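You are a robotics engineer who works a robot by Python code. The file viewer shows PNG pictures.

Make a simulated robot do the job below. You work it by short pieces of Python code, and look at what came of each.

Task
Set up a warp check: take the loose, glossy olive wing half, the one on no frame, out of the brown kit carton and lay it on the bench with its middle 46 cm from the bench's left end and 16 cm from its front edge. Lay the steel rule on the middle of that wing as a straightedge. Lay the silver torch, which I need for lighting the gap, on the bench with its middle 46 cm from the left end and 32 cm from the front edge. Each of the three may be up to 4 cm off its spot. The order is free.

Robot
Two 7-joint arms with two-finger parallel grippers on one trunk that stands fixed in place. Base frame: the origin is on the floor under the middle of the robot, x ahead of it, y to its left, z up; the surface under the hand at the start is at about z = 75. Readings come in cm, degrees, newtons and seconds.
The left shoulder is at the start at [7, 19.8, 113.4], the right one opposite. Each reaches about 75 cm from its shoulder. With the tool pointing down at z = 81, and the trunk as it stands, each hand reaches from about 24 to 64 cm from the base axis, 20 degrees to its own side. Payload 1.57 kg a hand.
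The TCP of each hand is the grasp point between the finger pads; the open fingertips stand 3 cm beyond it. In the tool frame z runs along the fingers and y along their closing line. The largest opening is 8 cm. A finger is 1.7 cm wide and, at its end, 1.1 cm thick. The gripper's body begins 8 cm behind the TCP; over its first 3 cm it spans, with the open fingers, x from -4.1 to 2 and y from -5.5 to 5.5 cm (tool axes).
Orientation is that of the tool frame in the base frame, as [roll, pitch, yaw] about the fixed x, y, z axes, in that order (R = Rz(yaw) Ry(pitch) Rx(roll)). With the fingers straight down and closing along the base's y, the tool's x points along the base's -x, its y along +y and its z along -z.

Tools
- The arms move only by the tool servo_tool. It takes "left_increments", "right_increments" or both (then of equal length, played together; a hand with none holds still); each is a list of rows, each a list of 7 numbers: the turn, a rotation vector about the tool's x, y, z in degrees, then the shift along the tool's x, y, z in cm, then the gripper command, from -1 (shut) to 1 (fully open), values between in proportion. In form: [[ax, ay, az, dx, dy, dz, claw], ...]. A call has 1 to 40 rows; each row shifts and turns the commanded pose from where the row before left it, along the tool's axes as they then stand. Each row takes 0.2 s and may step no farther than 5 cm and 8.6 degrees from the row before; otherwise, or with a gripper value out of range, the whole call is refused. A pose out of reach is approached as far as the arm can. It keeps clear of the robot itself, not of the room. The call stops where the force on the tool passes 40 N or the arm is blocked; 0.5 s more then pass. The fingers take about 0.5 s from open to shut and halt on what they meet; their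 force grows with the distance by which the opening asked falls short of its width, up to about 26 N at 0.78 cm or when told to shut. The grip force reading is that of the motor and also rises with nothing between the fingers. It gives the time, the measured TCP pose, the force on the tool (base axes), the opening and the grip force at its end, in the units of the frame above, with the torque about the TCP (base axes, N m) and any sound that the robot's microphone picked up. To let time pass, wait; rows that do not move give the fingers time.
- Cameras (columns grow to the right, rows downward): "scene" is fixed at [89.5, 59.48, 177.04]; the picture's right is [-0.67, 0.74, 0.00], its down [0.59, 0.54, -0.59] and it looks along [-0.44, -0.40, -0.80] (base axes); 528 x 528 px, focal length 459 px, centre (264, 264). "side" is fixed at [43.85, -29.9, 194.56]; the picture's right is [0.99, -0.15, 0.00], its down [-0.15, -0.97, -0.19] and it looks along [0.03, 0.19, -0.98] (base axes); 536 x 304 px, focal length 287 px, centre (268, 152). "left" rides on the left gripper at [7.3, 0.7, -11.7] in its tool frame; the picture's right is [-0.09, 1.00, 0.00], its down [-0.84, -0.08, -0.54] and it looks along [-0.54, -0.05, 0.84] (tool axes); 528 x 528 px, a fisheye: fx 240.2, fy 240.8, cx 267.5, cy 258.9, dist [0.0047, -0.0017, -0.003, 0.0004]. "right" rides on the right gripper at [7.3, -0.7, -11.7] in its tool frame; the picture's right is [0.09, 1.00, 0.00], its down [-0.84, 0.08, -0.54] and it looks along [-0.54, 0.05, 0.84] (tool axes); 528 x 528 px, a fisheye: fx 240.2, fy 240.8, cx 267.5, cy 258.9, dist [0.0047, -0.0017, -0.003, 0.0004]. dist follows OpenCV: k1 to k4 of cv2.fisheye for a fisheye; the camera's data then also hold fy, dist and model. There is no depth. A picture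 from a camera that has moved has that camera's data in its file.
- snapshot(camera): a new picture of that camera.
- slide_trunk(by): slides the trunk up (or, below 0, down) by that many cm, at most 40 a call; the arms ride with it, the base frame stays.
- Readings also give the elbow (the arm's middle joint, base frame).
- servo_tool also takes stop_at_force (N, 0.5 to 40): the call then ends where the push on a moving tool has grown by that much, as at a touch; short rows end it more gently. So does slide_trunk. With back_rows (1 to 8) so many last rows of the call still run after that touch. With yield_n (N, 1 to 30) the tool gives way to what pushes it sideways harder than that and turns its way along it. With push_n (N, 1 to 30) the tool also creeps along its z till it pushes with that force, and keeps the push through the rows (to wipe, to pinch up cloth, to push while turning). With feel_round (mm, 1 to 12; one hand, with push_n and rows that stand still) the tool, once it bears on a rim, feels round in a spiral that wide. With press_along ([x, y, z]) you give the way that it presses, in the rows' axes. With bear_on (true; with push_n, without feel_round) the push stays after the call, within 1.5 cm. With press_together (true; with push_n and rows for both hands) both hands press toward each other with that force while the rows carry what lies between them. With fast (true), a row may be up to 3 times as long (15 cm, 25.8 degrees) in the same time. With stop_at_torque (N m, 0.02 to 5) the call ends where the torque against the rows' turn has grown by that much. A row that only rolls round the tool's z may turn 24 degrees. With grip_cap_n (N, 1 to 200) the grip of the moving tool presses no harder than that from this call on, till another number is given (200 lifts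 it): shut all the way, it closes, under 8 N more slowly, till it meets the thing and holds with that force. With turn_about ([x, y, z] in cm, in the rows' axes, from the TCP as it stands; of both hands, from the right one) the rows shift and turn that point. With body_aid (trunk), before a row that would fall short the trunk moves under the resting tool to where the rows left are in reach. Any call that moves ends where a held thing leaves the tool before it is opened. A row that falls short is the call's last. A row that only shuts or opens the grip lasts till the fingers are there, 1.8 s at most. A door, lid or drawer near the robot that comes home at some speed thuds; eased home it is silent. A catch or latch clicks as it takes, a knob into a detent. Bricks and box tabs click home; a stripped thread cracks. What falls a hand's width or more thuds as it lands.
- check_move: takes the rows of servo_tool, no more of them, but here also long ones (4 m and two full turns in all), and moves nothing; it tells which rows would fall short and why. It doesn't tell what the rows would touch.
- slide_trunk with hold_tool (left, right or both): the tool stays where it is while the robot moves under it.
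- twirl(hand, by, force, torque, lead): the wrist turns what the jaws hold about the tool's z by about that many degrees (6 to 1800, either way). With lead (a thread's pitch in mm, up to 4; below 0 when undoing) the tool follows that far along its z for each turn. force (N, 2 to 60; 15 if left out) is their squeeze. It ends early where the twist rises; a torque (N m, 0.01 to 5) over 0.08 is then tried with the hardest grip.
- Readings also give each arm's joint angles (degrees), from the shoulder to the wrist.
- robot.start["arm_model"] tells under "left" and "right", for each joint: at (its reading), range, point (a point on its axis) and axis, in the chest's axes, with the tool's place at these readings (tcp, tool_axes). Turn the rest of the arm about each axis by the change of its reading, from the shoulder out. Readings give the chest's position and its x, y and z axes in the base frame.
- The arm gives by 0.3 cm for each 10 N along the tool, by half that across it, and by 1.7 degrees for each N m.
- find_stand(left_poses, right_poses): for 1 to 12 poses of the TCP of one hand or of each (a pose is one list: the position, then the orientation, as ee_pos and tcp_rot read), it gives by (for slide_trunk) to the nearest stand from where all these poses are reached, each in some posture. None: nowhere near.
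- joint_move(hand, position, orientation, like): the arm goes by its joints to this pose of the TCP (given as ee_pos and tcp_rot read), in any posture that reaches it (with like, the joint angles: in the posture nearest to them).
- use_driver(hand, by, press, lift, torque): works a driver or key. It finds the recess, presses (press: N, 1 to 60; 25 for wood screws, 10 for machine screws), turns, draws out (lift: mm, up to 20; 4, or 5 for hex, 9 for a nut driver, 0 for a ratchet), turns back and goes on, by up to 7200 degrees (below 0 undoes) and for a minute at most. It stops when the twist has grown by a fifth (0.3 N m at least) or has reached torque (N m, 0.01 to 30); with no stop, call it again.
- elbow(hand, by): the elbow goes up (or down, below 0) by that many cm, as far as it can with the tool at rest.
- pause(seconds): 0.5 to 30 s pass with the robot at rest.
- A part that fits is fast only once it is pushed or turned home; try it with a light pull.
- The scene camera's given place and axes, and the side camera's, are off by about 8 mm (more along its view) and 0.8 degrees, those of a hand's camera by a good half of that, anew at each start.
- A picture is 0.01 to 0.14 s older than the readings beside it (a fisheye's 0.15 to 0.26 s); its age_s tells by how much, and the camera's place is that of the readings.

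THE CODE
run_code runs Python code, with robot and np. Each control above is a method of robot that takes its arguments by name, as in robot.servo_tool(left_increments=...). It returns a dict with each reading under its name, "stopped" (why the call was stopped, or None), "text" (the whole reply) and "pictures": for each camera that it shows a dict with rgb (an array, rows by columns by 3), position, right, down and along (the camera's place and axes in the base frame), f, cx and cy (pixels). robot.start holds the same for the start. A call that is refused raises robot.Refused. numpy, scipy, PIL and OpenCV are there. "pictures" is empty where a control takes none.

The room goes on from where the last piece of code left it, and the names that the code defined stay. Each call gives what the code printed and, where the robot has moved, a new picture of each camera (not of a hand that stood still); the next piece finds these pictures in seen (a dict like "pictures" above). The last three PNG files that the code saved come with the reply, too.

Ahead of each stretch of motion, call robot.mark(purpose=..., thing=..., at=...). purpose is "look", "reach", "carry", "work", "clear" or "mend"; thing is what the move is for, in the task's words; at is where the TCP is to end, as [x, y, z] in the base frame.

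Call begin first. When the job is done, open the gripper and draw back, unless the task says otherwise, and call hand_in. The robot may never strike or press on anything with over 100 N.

Request:
begin()

```text
The code runs in /workdir/runs/start0.
t: 0.0
left_ee_pos: [48.98, 22.79, 105.56]
left_tcp_rot: [-180.0, 0.0, -179.9]
left_contact_force: [0.2, 0.1, 0.0]
left_torque: [0.04, 0.0, 0.0]
left_gripper_width: 7.99
left_finger_force: 0.1
left_joint angles: [89.5, 48.4, -64.2, 97.3, 93.1, -115.2, 49.5]
left_elbow: [25.5, 36.89, 114.64]
right_ee_pos: [49.5, -12.76, 103.14]
right_tcp_rot: [-180.0, 0.0, 180.0]
right_contact_force: [-0.2, 1.2, 0.1]
right_torque: [0.01, 0.02, 0.03]
right_gripper_width: 7.98
right_finger_force: 0.0
right_joint angles: [83.6, 33.0, -61.6, 96.5, 87.0, -115.3, 61.4]
right_elbow: [29.27, -31.49, 112.11]
trunk travel left (down, up): [-70.7, 23.3]
chest position: [0.55, 0.07, 113.45]
chest axes: [[1.0, -0.0002, -0.0031], [0.0002, 1.0, -0.0003], [0.0031, 0.0003, 1.0]]
at 0 s; pictures: scene, right, left, side
```

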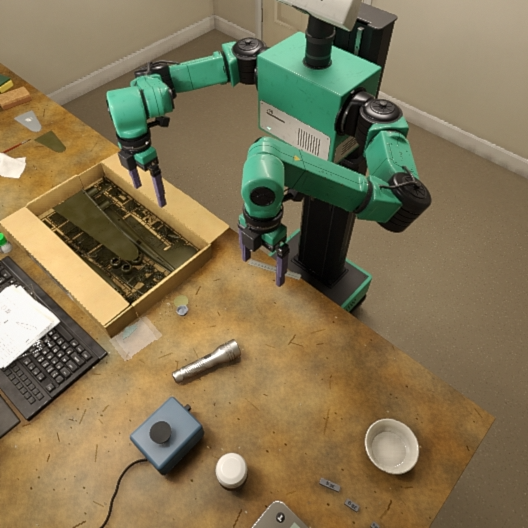

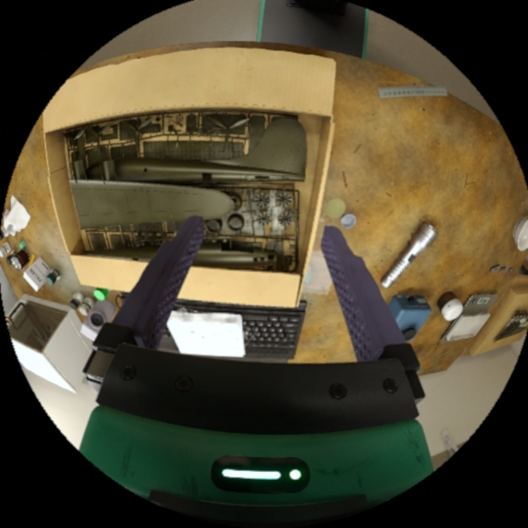

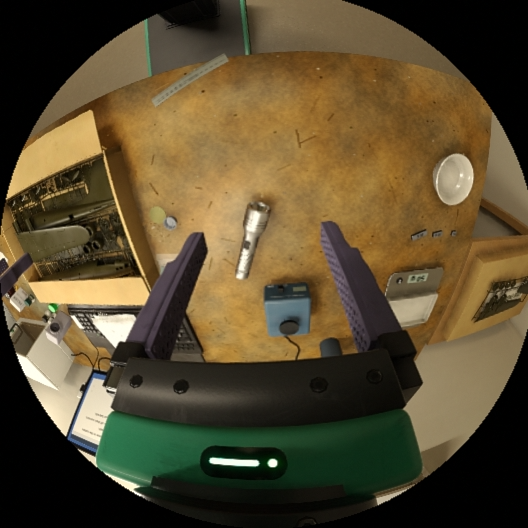

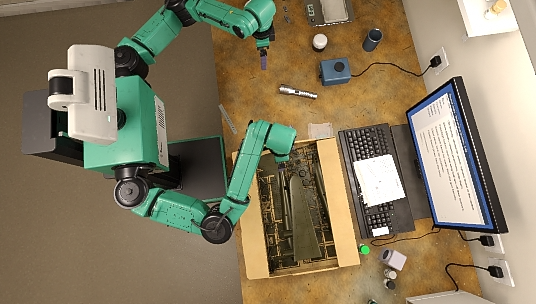

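```python
from PIL import Image
import cv2
print(robot.start.keys())
P=robot.start['pictures']
for k,v in P.items():
    print(k,{a:(b if a!='rgb' else b.shape) for a,b in v.items()})
print(robot.start['arm_model'])
def big(p,name,box=None,s=2):
    im=Image.fromarray(np.asarray(p['rgb']).astype(np.uint8))
    if box: im=im.crop(box)
    im=im.resize((int(im.width*s),int(im.height*s)),Image.BICUBIC)
    im.save(name)
big(P['scene'],'a.png',s=2.5)
big(P['right'],'b.png',s=2.5)
big(P['left'],'c.png',s=2.5)
```

```text
dict_keys(['stopped', 'text', 't', 'left_ee_pos', 'left_tcp_rot', 'left_contact_force', 'left_torque', 'left_gripper_width', 'left_finger_force', 'left_joint angles', 'left_elbow', 'right_ee_pos', 'right_tcp_rot', 'right_contact_force', 'right_torque', 'right_gripper_width', 'right_finger_force', 'right_joint angles', 'right_elbow', 'trunk travel left (down, up)', 'chest position', 'chest axes', 'pictures', 'arm_model'])
scene {'position': array([ 89.5 ,  59.48, 177.04]), 'right': array([-0.6732,  0.7394,  0.    ]), 'down': array([ 0.595 ,  0.5417, -0.5937]), 'along': array([-0.439 , -0.3997, -0.8047]), 'f': 458.8, 'cx': 264.0, 'cy': 264.0, 'age_s': 0.096, 'rgb': (528, 528, 3)}
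right {'position': array([ 42.06, -13.55, 114.84]), 'right': array([-0.0923,  0.9957, -0.0015]), 'down': array([0.8363, 0.0784, 0.5427]), 'along': array([ 0.5404,  0.0488, -0.84  ]), 'f': 240.2, 'cx': 267.5, 'cy': 258.9, 'fy': 240.8, 'dist': array([ 0.0047, -0.0017, -0.003 ,  0.0004]), 'model': 'fisheye', 'age_s': 0.222, 'rgb': (528, 528, 3)}
left {'position': array([ 41.6 ,  23.53, 117.39]), 'right': array([ 9.220e-02,  9.958e-01, -5.000e-04]), 'down': array([ 0.8386, -0.0774,  0.5392]), 'along': array([ 0.5369, -0.0502, -0.8421]), 'f': 240.2, 'cx': 267.5, 'cy': 258.9, 'fy': 240.8, 'dist': array([ 0.0047, -0.0017, -0.003 ,  0.0004]), 'model': 'fisheye', 'age_s': 0.179, 'rgb': (528, 528, 3)}
side {'position': array([ 43.85, -29.9 , 194.56]), 'right': array([ 0.9889, -0.1486,  0.    ]), 'down': array([-0.1459, -0.9707, -0.1908]), 'along': array([ 0.0284,  0.1887, -0.9816]), 'f': 287.2, 'cx': 268.0, 'cy': 152.0, 'age_s': 0.066, 'rgb': (304, 536, 3)}
{'left': {'at': [89.54, 48.39, -64.17, 97.31, 93.05, -115.25, 49.54], 'range': [[-66.0, 170.0], [-23.0, 147.0], [-147.0, 147.0], [2.0, 144.0], [-164.0, 164.0], [-115.0, 115.0], [-172.0, 172.0]], 'point': [[6.65, 13.32, 0.06], [6.65, 19.8, 0.06], [11.62, 25.4, 0.04], [25.11, 36.82, 1.18], [32.52, 32.39, 5.24], [48.24, 22.77, 13.59], [48.26, 22.77, 8.09]], 'axis': [[0.0, -1.0, -0.0003], [0.0049, -0.0003, 1.0], [-0.664, -0.7477, 0.003], [0.3213, -0.289, -0.9018], [-0.5851, 0.6882, -0.429], [-0.7606, -0.6492, -0.0039], [-0.0048, -0.0004, 1.0]], 'slides': [False, False, False, False, False, False, False], 'tcp': [48.34, 22.78, -7.41], 'tool_axes': [[-1.0, -0.0002, -0.0048], [-0.0002, 1.0, 0.0004], [0.0048, 0.0004, -1.0]]}, 'right': {'at': [83.63, 33.04, -61.57, 96.52, 87.01, -115.29, 61.38], 'range': [[-66.0, 170.0], [-23.0, 147.0],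 [-147.0, 147.0], [2.0, 144.0], [-164.0, 164.0], [-115.0, 115.0], [-172.0, 172.0]], 'point': [[6.65, -13.39, 0.05], [6.65, -19.87, 0.04], [12.89, -23.96, -0.63], [28.94, -31.45, -1.05], [35.33, -25.47, 2.75], [48.71, -12.82, 11.11], [48.74, -12.82, 5.61]], 'axis': [[0.0, -1.0, -0.0003], [-0.1078, 0.0003, -0.9942], [0.8334, -0.5453, -0.0906], [-0.1632, -0.3993, 0.9022], [0.4301, 0.7941, 0.4293], [0.8782, -0.4783, 0.005], [0.0056, -0.0002, -1.0]], 'slides': [False, False, False, False, False, False, False], 'tcp': [48.83, -12.83, -9.89], 'tool_axes': [[-1.0, -0.0008, -0.0056], [-0.0008, 1.0, -0.0002], [0.0056, -0.0002, -1.0]]}}
at 0 s; pictures: a.png, b.png, c.png
```

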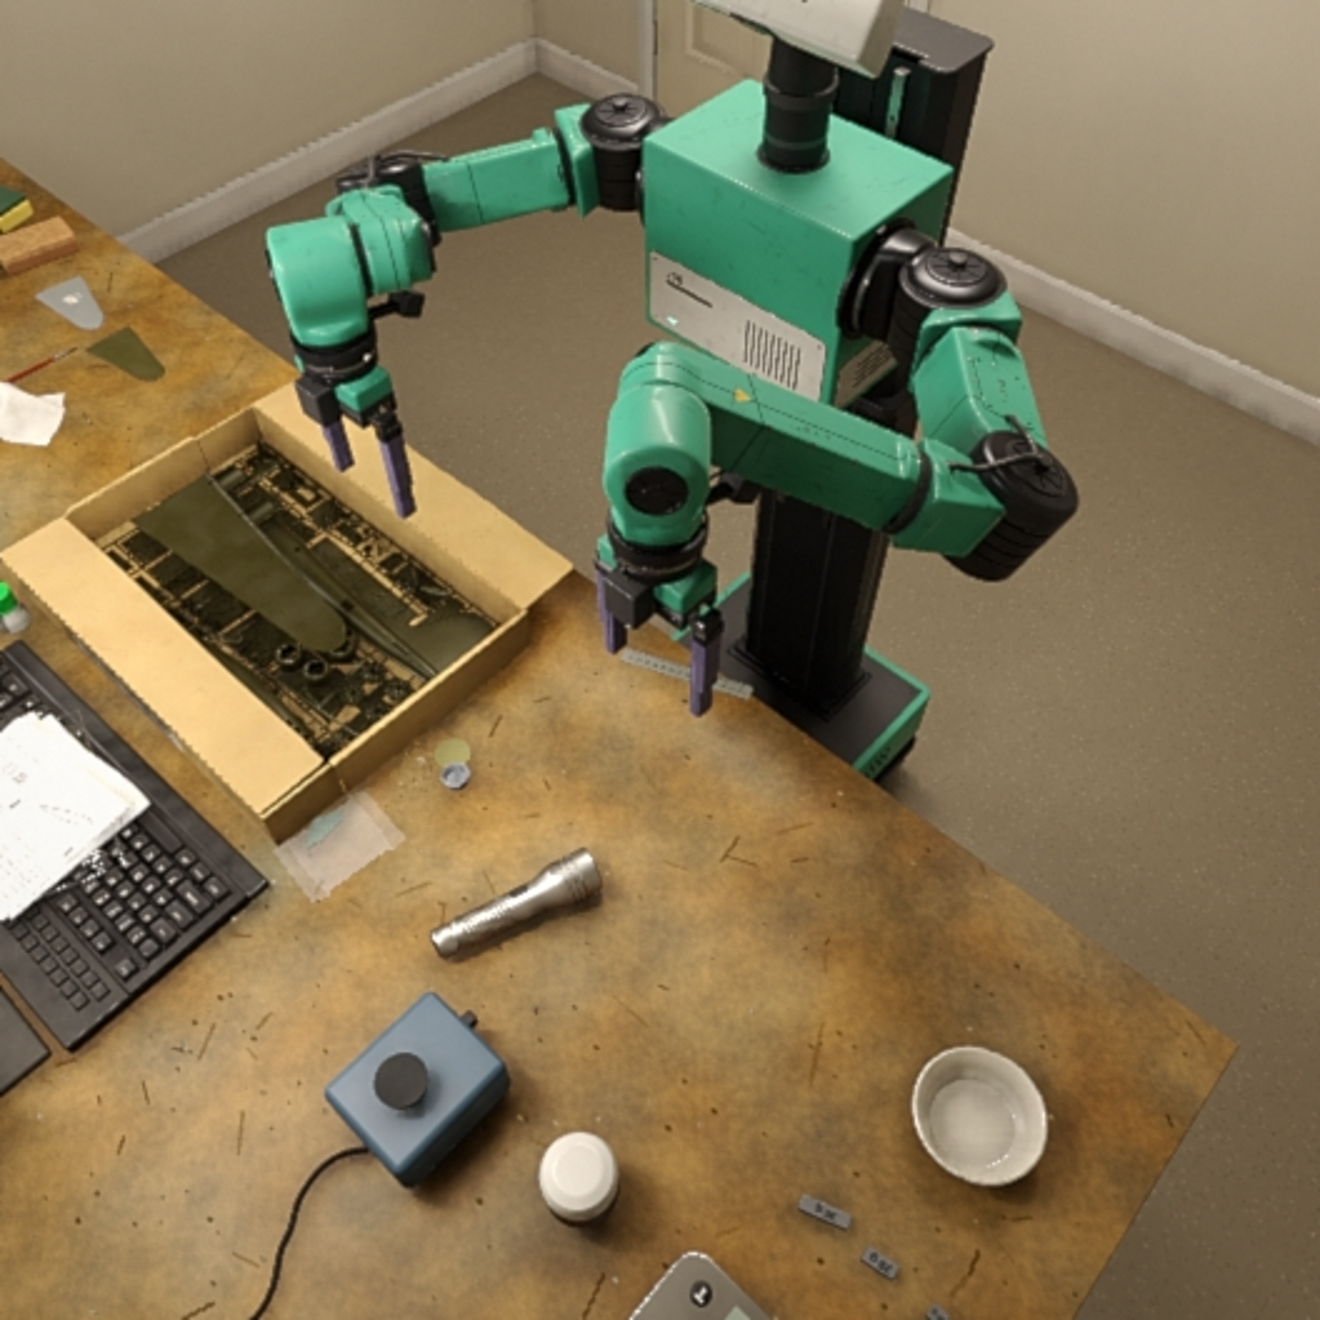

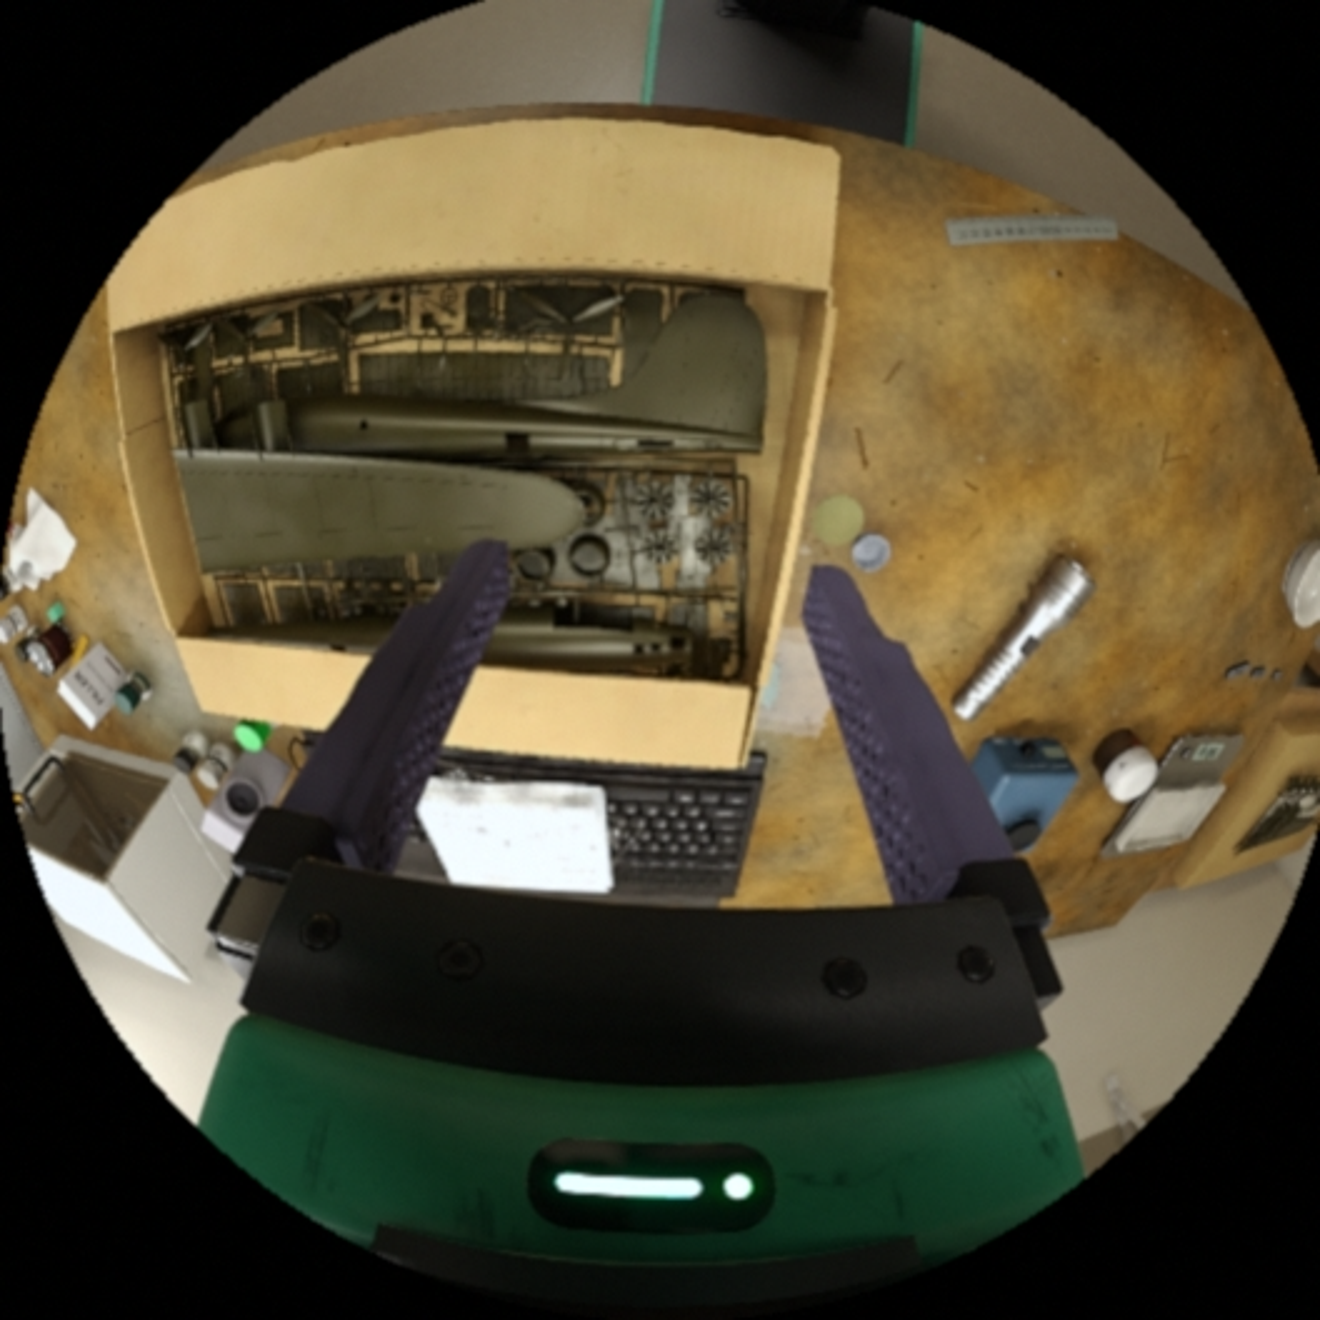

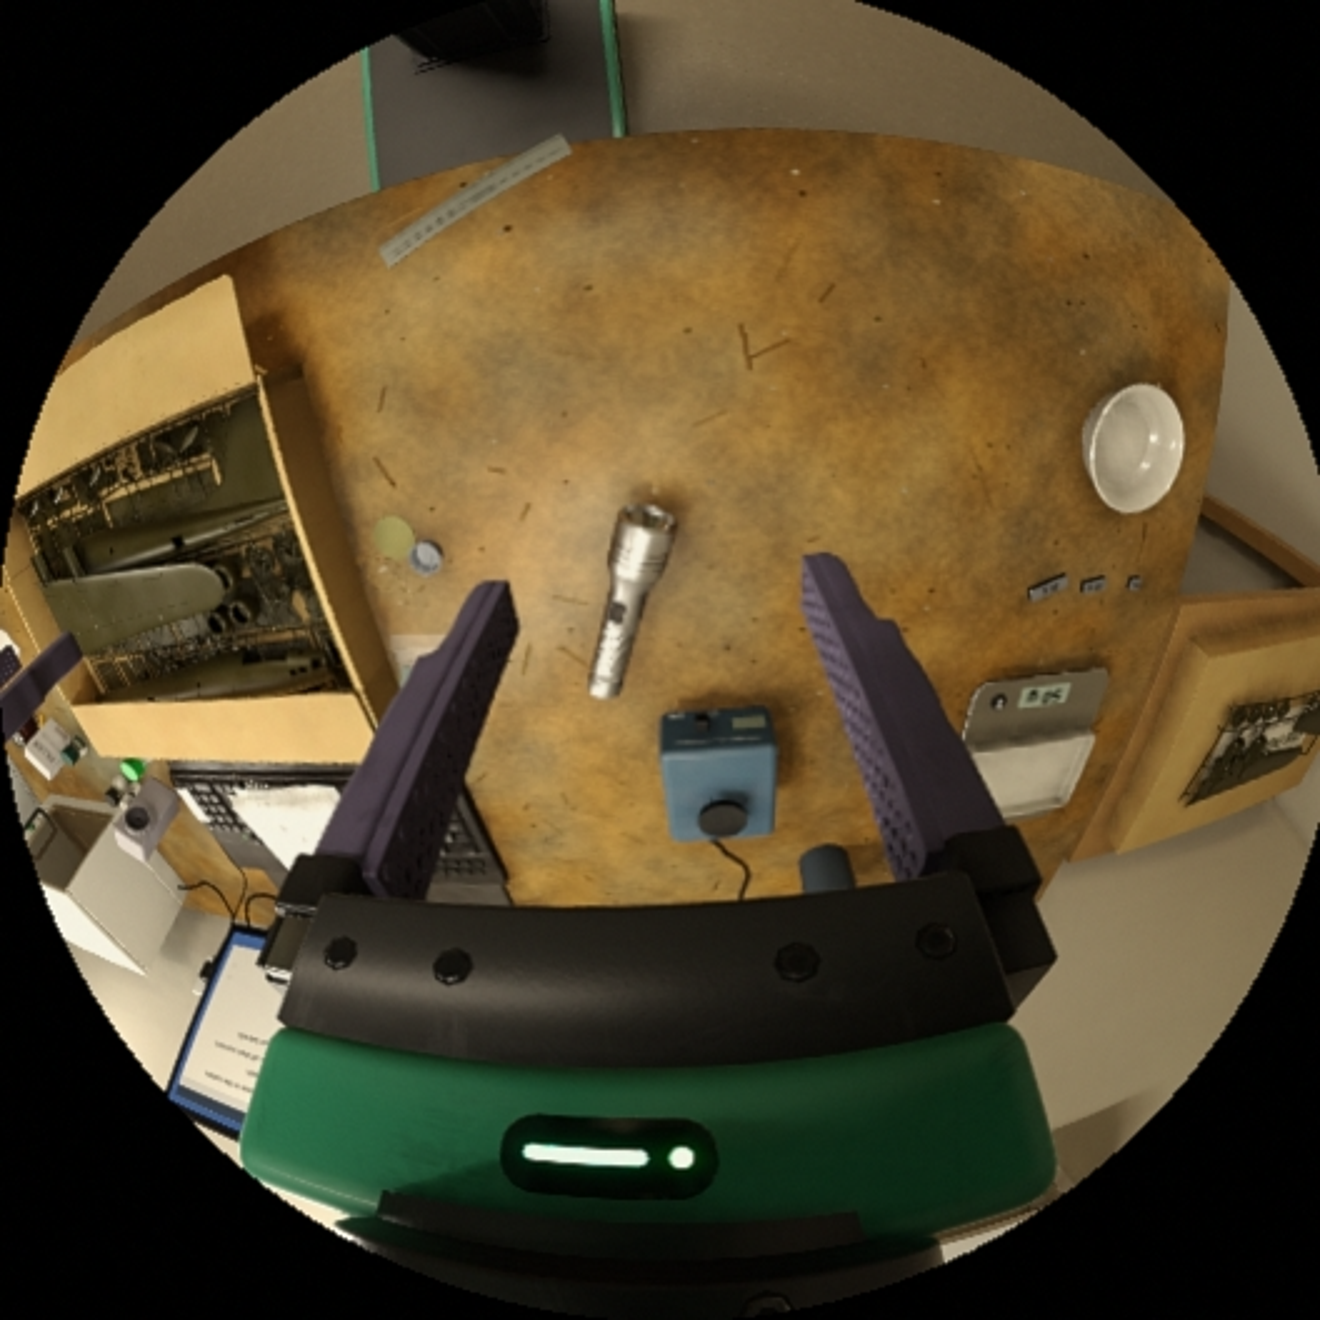

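```python
from PIL import ImageDraw
def proj(p,X):
    X=np.asarray(X,float); d=X-np.asarray(p['position'])
    x=d@np.asarray(p['right']); y=d@np.asarray(p['down']); z=d@np.asarray(p['along'])
    if p.get('model')=='fisheye':
        r=np.hypot(x,y); th=np.arctan2(r,z); k=p['dist']
        td=th*(1+k[0]*th**2+k[1]*th**4+k[2]*th**6+k[3]*th**8)
        s=td/np.maximum(r,1e-9)
        return np.stack([p['cx']+p['f']*x*s,p['cy']+p['fy']*y*s],-1)
    return np.stack([p['cx']+p['f']*x/z,p['cy']+p['f']*y/z],-1)
def ray(p,u,v):
    if p.get('model')=='fisheye':
        a=(u-p['cx'])/p['f']; b=(v-p['cy'])/p['fy']; td=np.hypot(a,b); th=td; k=p['dist']
        for i in range(20):
            th=td/(1+k[0]*th**2+k[1]*th**4+k[2]*th**6+k[3]*th**8)
        s=np.sin(th)/max(td,1e-9); c=np.array([a*s,b*s,np.cos(th)])
    else:
        c=np.array([(u-p['cx'])/p['f'],(v-p['cy'])/p['f'],1.0])
    d=c[0]*np.asarray(p['right'])+c[1]*np.asarray(p['down'])+c[2]*np.asarray(p['along'])
    return np.asarray(p['position'],float),d/np.linalg.norm(d)
def onz(p,u,v,z=75):
    o,d=ray(p,u,v); return o+d*(z-o[2])/d[2]
def tri(obs):
    A=np.zeros((3,3));b=np.zeros(3);rs=[]
    for p,u,v in obs:
        o,d=ray(p,u,v);M=np.eye(3)-np.outer(d,d);A+=M;b+=M@o;rs.append((o,M))
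    X=np.linalg.solve(A,b)
    return X.round(2),[round(float(np.linalg.norm(M@(X-o))),2) for o,M in rs]
def ortho(p,x0,x1,y0,y1,z=75,s=10,name=None,grid=5):
    # picture up = +x, left = +y
    xs=x1-(np.arange(int((x1-x0)*s))+.5)/s; ys=y1-(np.arange(int((y1-y0)*s))+.5)/s
    X,Y=np.meshgrid(xs,ys,indexing='ij')
    uv=proj(p,np.stack([X,Y,np.full_like(X,z)],-1)).astype(np.float32)
    im=cv2.remap(np.asarray(p['rgb']).astype(np.uint8),uv[...,0]-.5,uv[...,1]-.5,cv2.INTER_CUBIC)
    im=Image.fromarray(im); d=ImageDraw.Draw(im,'RGBA')
    if grid:
        for x in np.arange(np.ceil(x0/grid)*grid,x1,grid):
            d.line([(0,(x1-x)*s),(im.width,(x1-x)*s)],fill=(0,255,255,60)); d.text((2,(x1-x)*s),'%g'%x,fill=(255,255,255,255))
        for y in np.arange(np.ceil(y0/grid)*grid,y1,grid):
            d.line([((y1-y)*s,0),((y1-y)*s,im.height)],fill=(0,255,255,60)); d.text(((y1-y)*s+2,2),'%g'%y,fill=(255,255,255,255))
    if name: im.save(name)
    return im
ortho(P['scene'],15,95,-55,80,name='a.png')
ortho(P['left'],15,95,-55,80,name='b.png')
ortho(P['side'],15,95,-55,80,name='c.png')
```

```text
at 0 s; pictures: a.png, b.png, c.png
```

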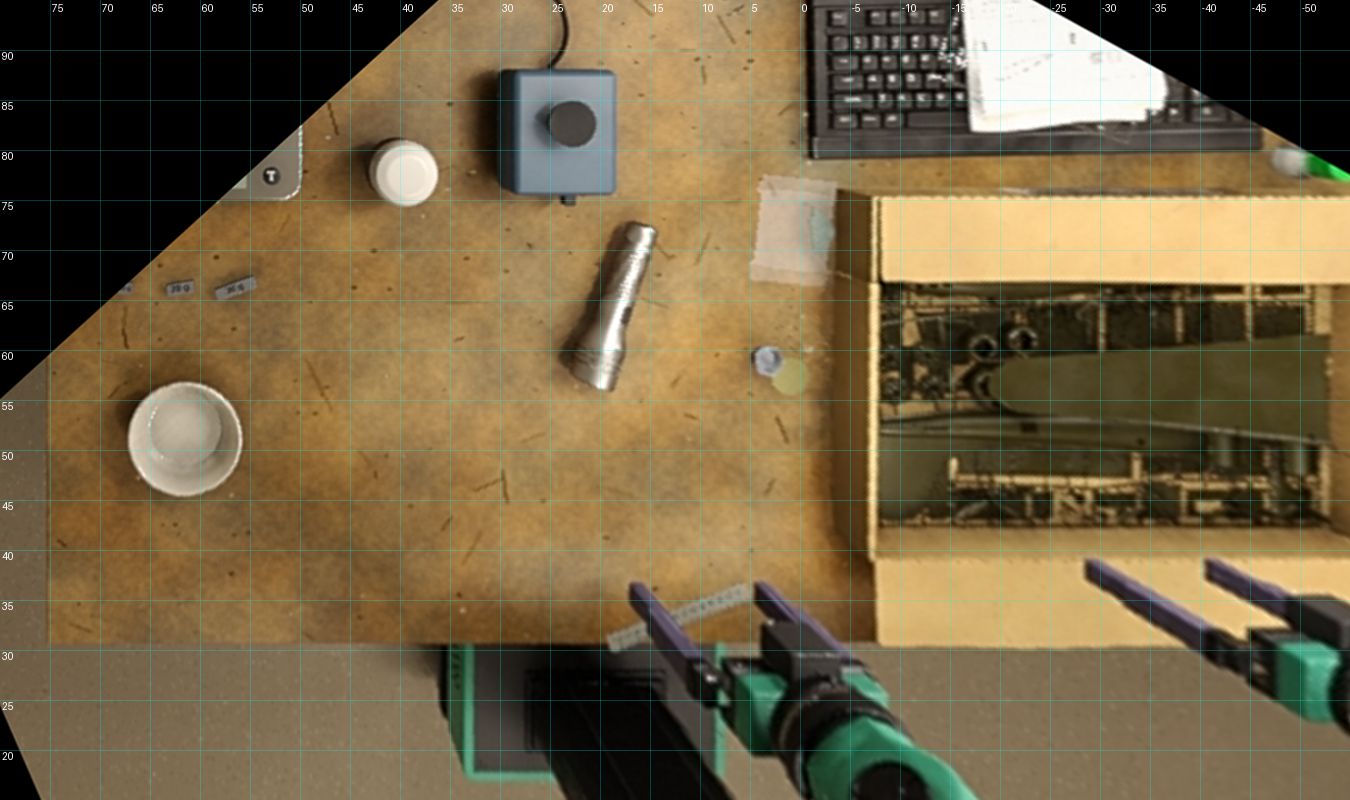

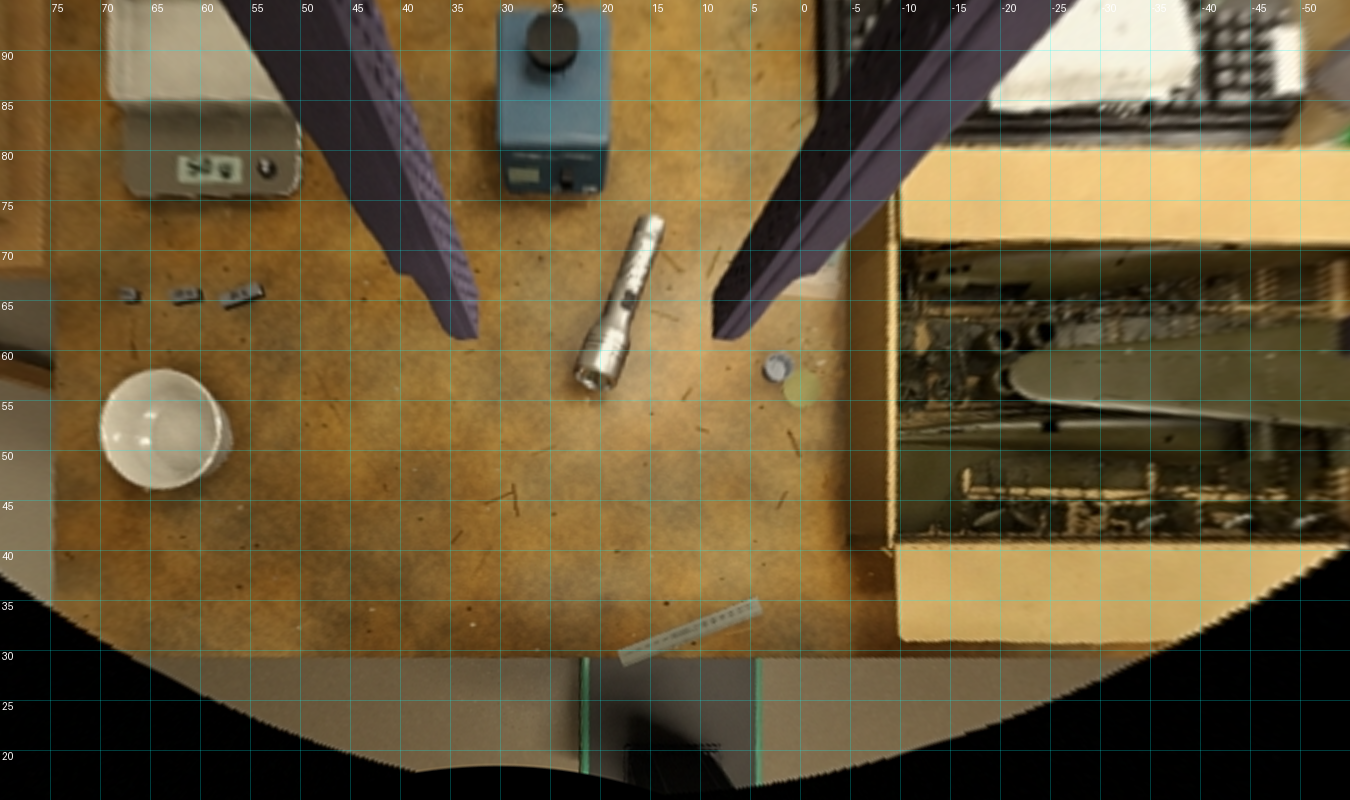

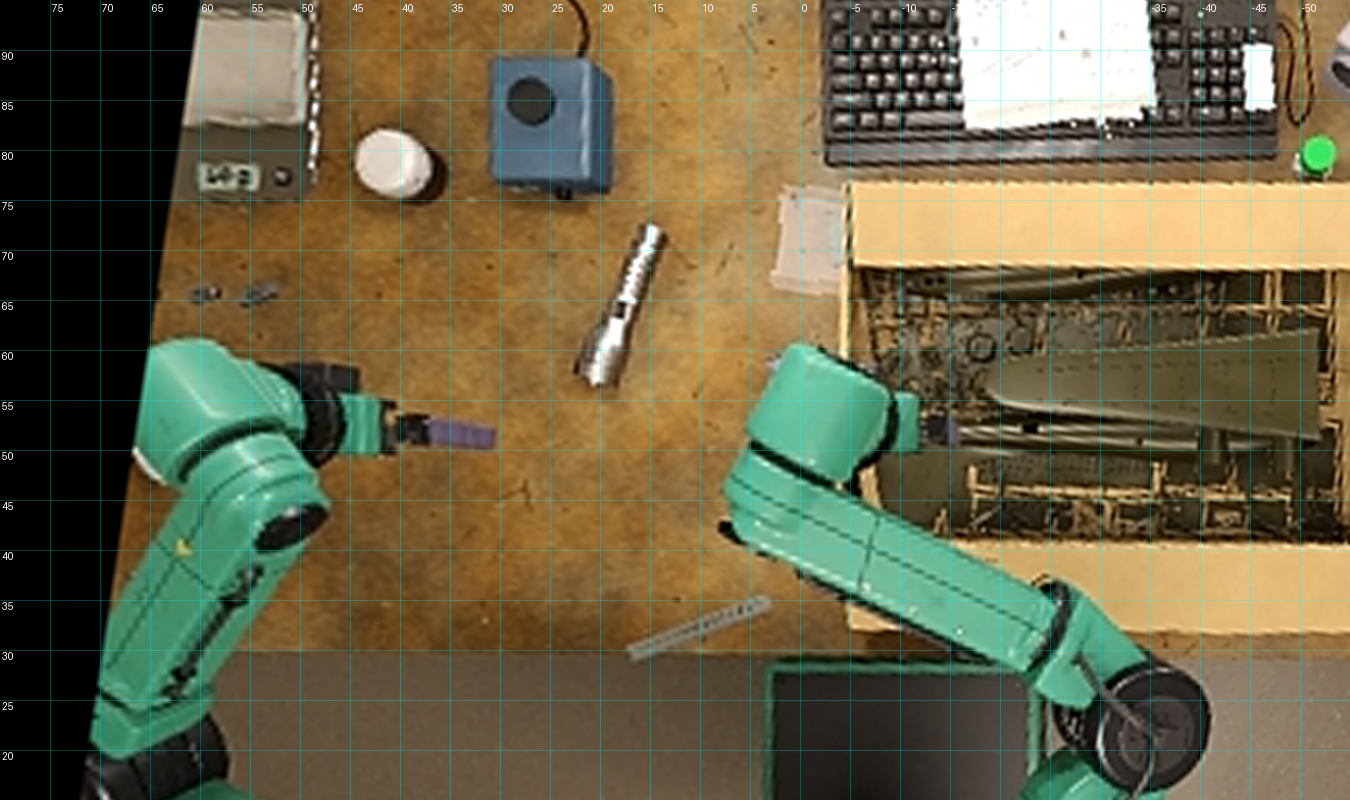

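```python
ortho(P['right'],25,80,-55,25,z=78,s=16,name='a.png')
big(P['right'],'b.png',box=(40,120,320,300),s=5)
big(P['scene'],'c.png',box=(0,150,240,350),s=5.5)
```

```text
at 0 s; pictures: a.png, b.png, c.png
```

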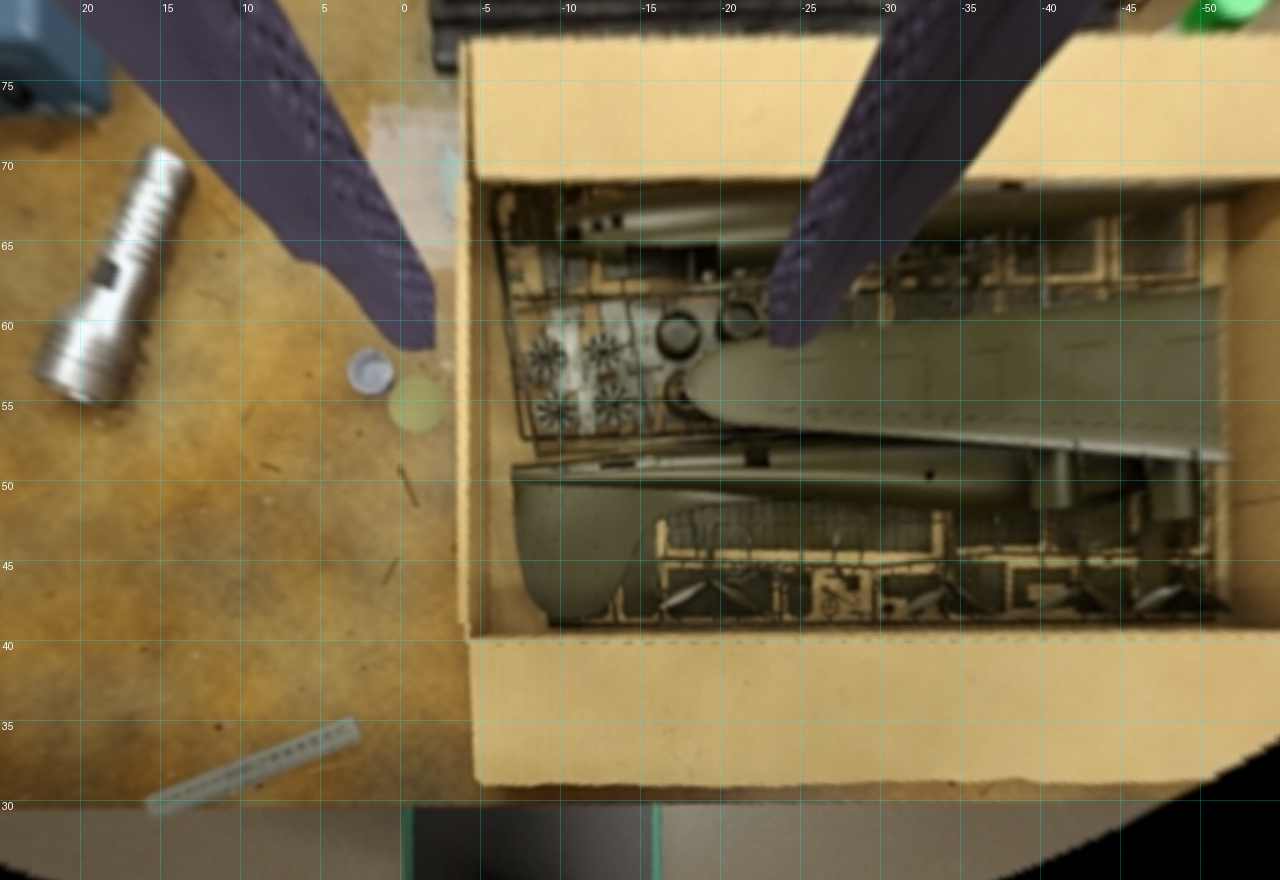

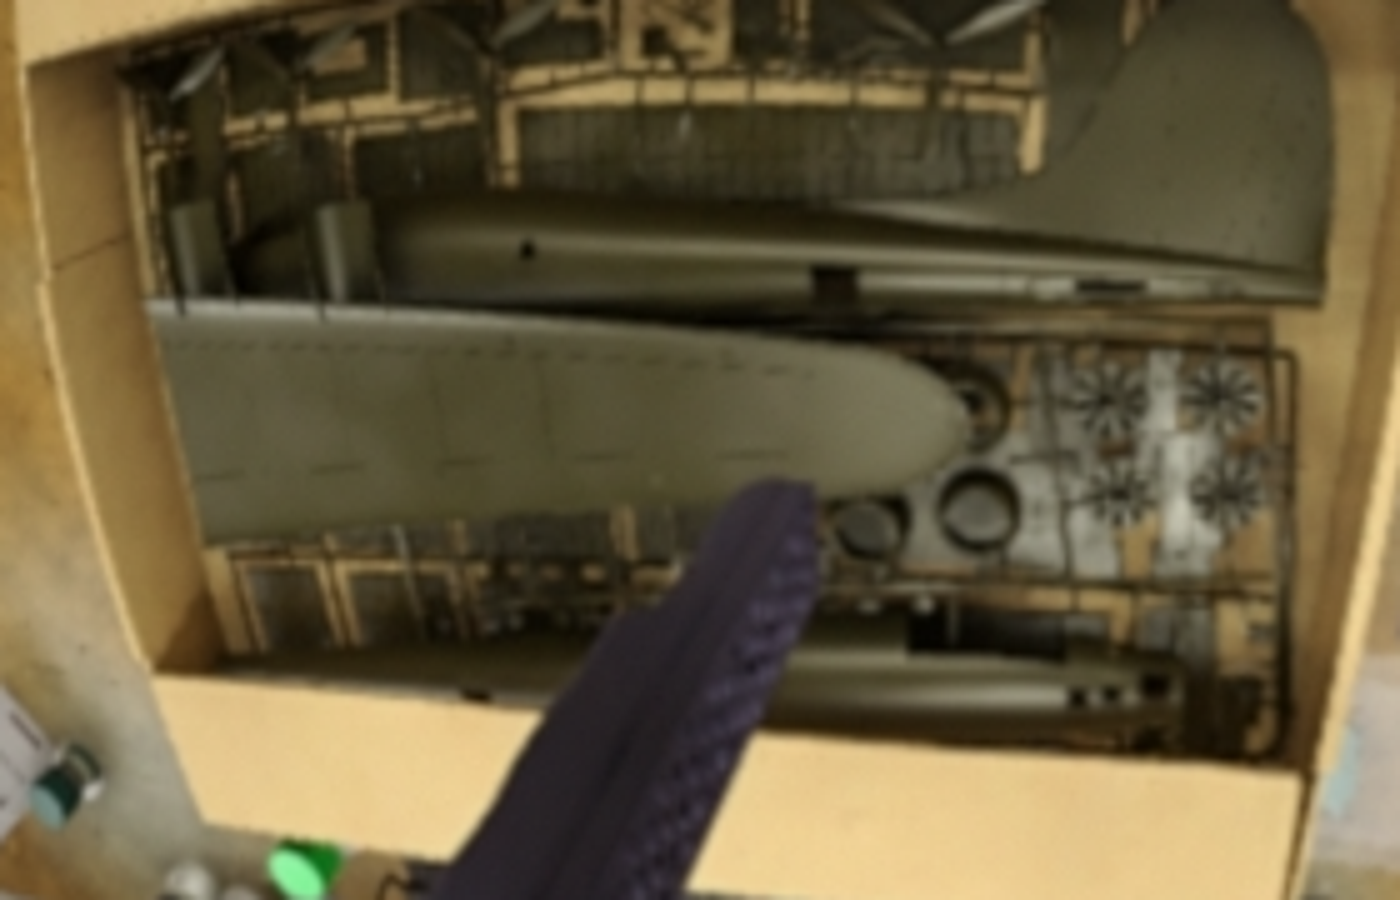

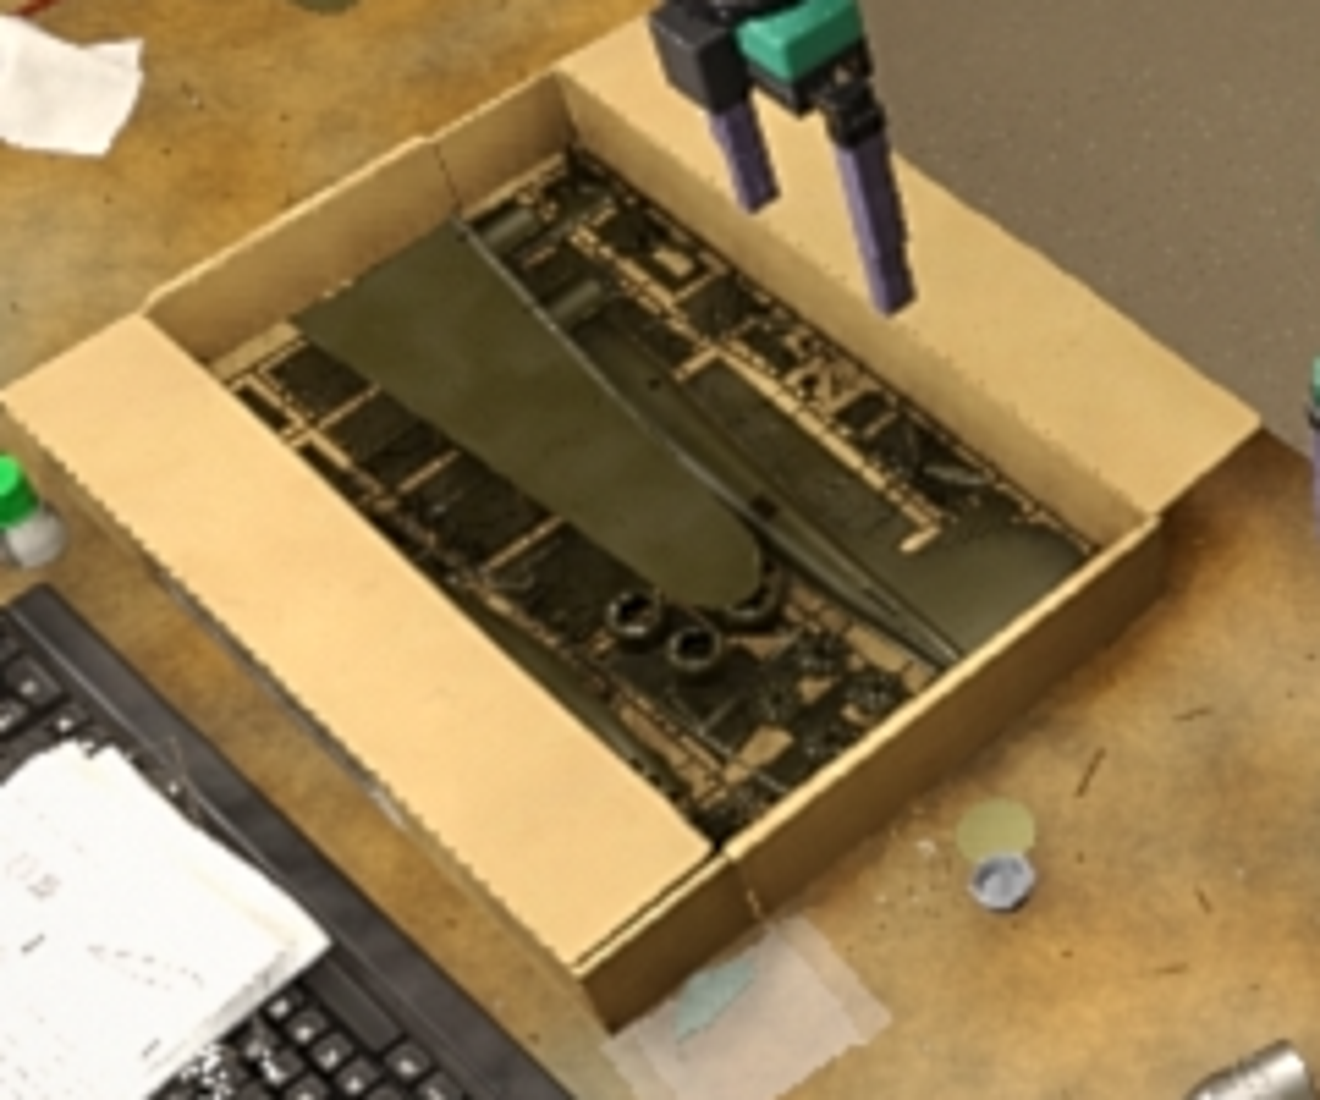

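```python
from scipy.spatial.transform import Rotation as Rot
from scipy.optimize import least_squares
def og(p,x0,x1,y0,y1,z=75,s=10):
    a=np.asarray(ortho(p,x0,x1,y0,y1,z,s,grid=0)).astype(np.float32).mean(2)
    a=np.log(a+10)
    return cv2.GaussianBlur(a,(0,0),0.25*s)-cv2.GaussianBlur(a,(0,0),1.5*s)
def match(pa,pb,x,y,z=75,h=3.5,m=3,s=10):
    A=og(pa,x-h-m,x+h+m,y-h-m,y+h+m,z,s)[int(m*s):-int(m*s),int(m*s):-int(m*s)]
    B=og(pb,x-h-m,x+h+m,y-h-m,y+h+m,z,s)
    r=cv2.matchTemplate(B,A,cv2.TM_CCOEFF_NORMED); _,mx,_,l=cv2.minMaxLoc(r)
    dx=-(l[1]-m*s)/s; dy=-(l[0]-m*s)/s
    return mx,dx,dy
pts=[(45,29),(41,34),(50,1),(56,1),(34,6),(35,13),(52,10),(44,24),(34,33),(43,39),(56,48),(50,43),(40,18),(64,13),(45,3),(40,56),(60,35),(68,33),(66,45),(38,66),(35,48),(55,30),(85,8),(75,9)]
for x,y in pts:
    print((x,y),[(k,)+tuple(np.round(match(P['scene'],P[k],x,y),2)) for k in ('left','right','side')])
```

```text
(45, 29) [('left', np.float64(0.98), np.float64(-1.3), np.float64(-1.0)), ('right', np.float64(0.92), np.float64(-2.1), np.float64(-0.8)), ('side', np.float64(0.93), np.float64(-0.9), np.float64(-2.2))]
(41, 34) [('left', np.float64(0.96), np.float64(-1.3), np.float64(-1.0)), ('right', np.float64(0.9), np.float64(-2.1), np.float64(-0.8)), ('side', np.float64(0.92), np.float64(-0.9), np.float64(-2.3))]
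(50, 1) [('left', np.float64(0.9), np.float64(-1.4), np.float64(-1.3)), ('right', np.float64(0.52), np.float64(2.4), np.float64(0.2)), ('side', np.float64(0.28), np.float64(-2.0), np.float64(2.3))]
(56, 1) [('left', np.float64(0.72), np.float64(-1.0), np.float64(-1.4)), ('right', np.float64(0.37), np.float64(-3.0), np.float64(-2.5)), ('side', np.float64(0.25), np.float64(-2.3), np.float64(2.3))]
(34, 6) [('left', np.float64(0.41), np.float64(3.0), np.float64(-0.3)), ('right', np.float64(0.47), np.float64(2.8), np.float64(-0.1)), ('side', np.float64(0.3), np.float64(1.9), np.float64(2.2))]
(35, 13) [('left', np.float64(0.28), np.float64(-0.8), np.float64(-2.8)), ('right', np.float64(0.3), np.float64(-2.5), np.float64(-0.8)), ('side', np.float64(0.32), np.float64(-3.0), np.float64(3.0))]
(52, 10) [('left', np.float64(0.97), np.float64(-1.3), np.float64(-1.1)), ('right', np.float64(0.95), np.float64(-1.9), np.float64(-1.1)), ('side', np.float64(0.33), np.float64(1.4), np.float64(2.7))]
(44, 24) [('left', np.float64(0.96), np.float64(-1.4), np.float64(-1.1)), ('right', np.float64(0.93), np.float64(-2.1), np.float64(-0.9)), ('side', np.float64(0.92), np.float64(-0.9), np.float64(-2.2))]
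(34, 33) [('left', np.float64(0.51), np.float64(-3.0), np.float64(-3.0)), ('right', np.float64(0.46), np.float64(-3.0), np.float64(-0.5)), ('side', np.float64(0.51), np.float64(-3.0), np.float64(0.4))]
(43, 39) [('left', np.float64(0.97), np.float64(-1.3), np.float64(-1.0)), ('right', np.float64(0.92), np.float64(-2.2), np.float64(-0.7)), ('side', np.float64(0.89), np.float64(-0.9), np.float64(-2.3))]
(56, 48) [('left', np.float64(0.94), np.float64(-1.2), np.float64(-1.0)), ('right', np.float64(0.89), np.float64(-2.1), np.float64(-0.5)), ('side', np.float64(0.43), np.float64(0.3), np.float64(2.3))]
(50, 43) [('left', np.float64(0.95), np.float64(-1.3), np.float64(-1.0)), ('right', np.float64(0.94), np.float64(-2.1), np.float64(-0.6)), ('side', np.float64(0.45), np.float64(2.1), np.float64(-1.6))]
(40, 18) [('left', np.float64(0.79), np.float64(-1.3), np.float64(-1.1)), ('right', np.float64(0.68), np.float64(-1.9), np.float64(-1.1)), ('side', np.float64(0.69), np.float64(-1.0), np.float64(-2.3))]
(64, 13) [('left', np.float64(0.43), np.float64(2.1), np.float64(-1.1)), ('right', np.float64(0.59), np.float64(2.5), np.float64(0.1)), ('side', np.float64(0.64), np.float64(3.0), np.float64(-1.7))]
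(45, 3) [('left', np.float64(0.96), np.float64(-1.4), np.float64(-1.2)), ('right', np.float64(0.55), np.float64(-1.9), np.float64(-1.0)), ('side', np.float64(0.32), np.float64(-2.7), np.float64(-3.0))]
(40, 56) [('left', np.float64(0.97), np.float64(-1.3), np.float64(-0.8)), ('right', np.float64(0.31), np.float64(-1.6), np.float64(-2.2)), ('side', np.float64(0.34), np.float64(-3.0), np.float64(0.4))]
(60, 35) [('left', np.float64(0.34), np.float64(-2.1), np.float64(-1.6)), ('right', np.float64(0.94), np.float64(-1.9), np.float64(-0.7)), ('side', np.float64(0.93), np.float64(-0.9), np.float64(-2.4))]
(68, 33) [('left', np.float64(0.35), np.float64(-1.3), np.float64(-1.0)), ('right', np.float64(0.89), np.float64(-1.8), np.float64(-0.7)), ('side', np.float64(0.94), np.float64(-0.9), np.float64(-2.4))]
(66, 45) [('left', np.float64(0.74), np.float64(-1.3), np.float64(-0.9)), ('right', np.float64(0.89), np.float64(-1.9), np.float64(-0.5)), ('side', np.float64(0.95), np.float64(-0.9), np.float64(-2.5))]
(38, 66) [('left', np.float64(0.98), np.float64(-1.3), np.float64(-0.7)), ('right', np.float64(0.56), np.float64(3.0), np.float64(-3.0)), ('side', np.float64(0.25), np.float64(1.6), np.float64(-0.5))]
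(35, 48) [('left', np.float64(0.96), np.float64(-1.4), np.float64(-0.9)), ('right', np.float64(0.44), np.float64(-2.8), np.float64(0.0)), ('side', np.float64(0.92), np.float64(-0.8), np.float64(-2.3))]
(55, 30) [('left', np.float64(0.97), np.float64(-1.3), np.float64(-1.1)), ('right', np.float64(0.92), np.float64(-1.9), np.float64(-0.7)), ('side', np.float64(0.84), np.float64(-0.9), np.float64(-2.3))]
(85, 8) [('left', np.float64(0.92), np.float64(-1.4), np.float64(-1.0)), ('right', np.float64(0.36), np.float64(0.5), np.float64(3.0)), ('side', np.float64(0.94), np.float64(-1.0), np.float64(-2.2))]
(75, 9) [('left', np.float64(0.25), np.float64(3.0), np.float64(1.1)), ('right', np.float64(0.38), np.float64(-1.1), np.float64(-0.5)), ('side', np.float64(0.9), np.float64(-0.9), np.float64(-2.2))]
at 0 s; pictures: none, as the robot has not moved
```

```python
np.set_printoptions(suppress=True,precision=2,linewidth=160)
tracks=[]
exp={'left':(-1.3,-1.0),'right':(-2.0,-0.8),'side':(-0.9,-2.3)}
for x in range(35,90,5):
    for y in range(2,72,5):
        t={'scene':proj(P['scene'],[x,y,75])}
        for k in exp:
            mx,dx,dy=match(P['scene'],P[k],x,y,h=3,m=3,s=14)
            if mx>0.87 and np.hypot(dx-exp[k][0],dy-exp[k][1])<0.8: t[k]=proj(P[k],[x+dx,y+dy,75])
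        if len(t)>1: tracks.append(t)
print(len(tracks))
def corr(p,c):
    # c: rotvec (deg) and shift (cm), in the camera's own axes
    q=dict(p); A=np.array([p['right'],p['down'],p['along']],float).T
    B=A@Rot.from_rotvec(np.radians(c[:3])).as_matrix()
    q['right'],q['down'],q['along']=B.T; q['position']=np.asarray(p['position'])+A@np.asarray(c[3:6]); return q
names=['scene','left','right','side']; sig={'scene':(0.5,0.55),'side':(0.5,0.55),'left':(0.28,0.28),'right':(0.28,0.28)}
def res(v):
    Q={k:corr(P[k],v[6*i:6*i+6]) for i,k in enumerate(names)}; z=v[24]; r=[]
    for t in tracks:
        X=np.array([onz(Q[k],*uv,z)[:2] for k,uv in t.items()]); r+=list((X-X.mean(0)).ravel()/0.07)
    for i,k in enumerate(names): r+=list(v[6*i:6*i+3]/sig[k][0])+list(v[6*i+3:6*i+6]/sig[k][1])
    r.append((z-75)/0.4); return np.array(r)
v0=np.zeros(25);v0[24]=75
S=least_squares(res,v0); v=S.x; print(v[:24].reshape(4,6),v[24],np.sqrt(np.mean(S.fun**2)))
C={k:v[6*i:6*i+6] for i,k in enumerate(names)}
Q={k:corr(P[k],C[k]) for k in names}
ims=[ortho(Q[k],44,68,-56,-12,z=77.5,s=16,grid=2) for k in names]
W=Image.new('RGB',(ims[0].width*2,ims[0].height*2))
for i,im in enumerate(ims): W.paste(im,((i%2)*im.width,(i//2)*im.height))
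W.save('a.png')
ims=[ortho(Q[k],26,78,-2,80,z=75,s=8.5,grid=5) for k in names]
W=Image.new('RGB',(ims[0].width*2,ims[0].height*2))
for i,im in enumerate(ims): W.paste(im,((i%2)*im.width,(i//2)*im.height))
W.save('b.png')
```

```text
71
[[ 0.41  0.02 -0.12 -0.05 -0.64  0.23]
 [-0.31  0.03 -0.16  0.02 -0.12 -0.11]
 [-0.24 -0.36  0.24  0.18  0.2   0.33]
 [ 0.61 -0.09 -0.26 -0.13  0.45 -0.32]] 75.05624367990204 0.3875844821994493
at 0 s; pictures: a.png, b.png
```

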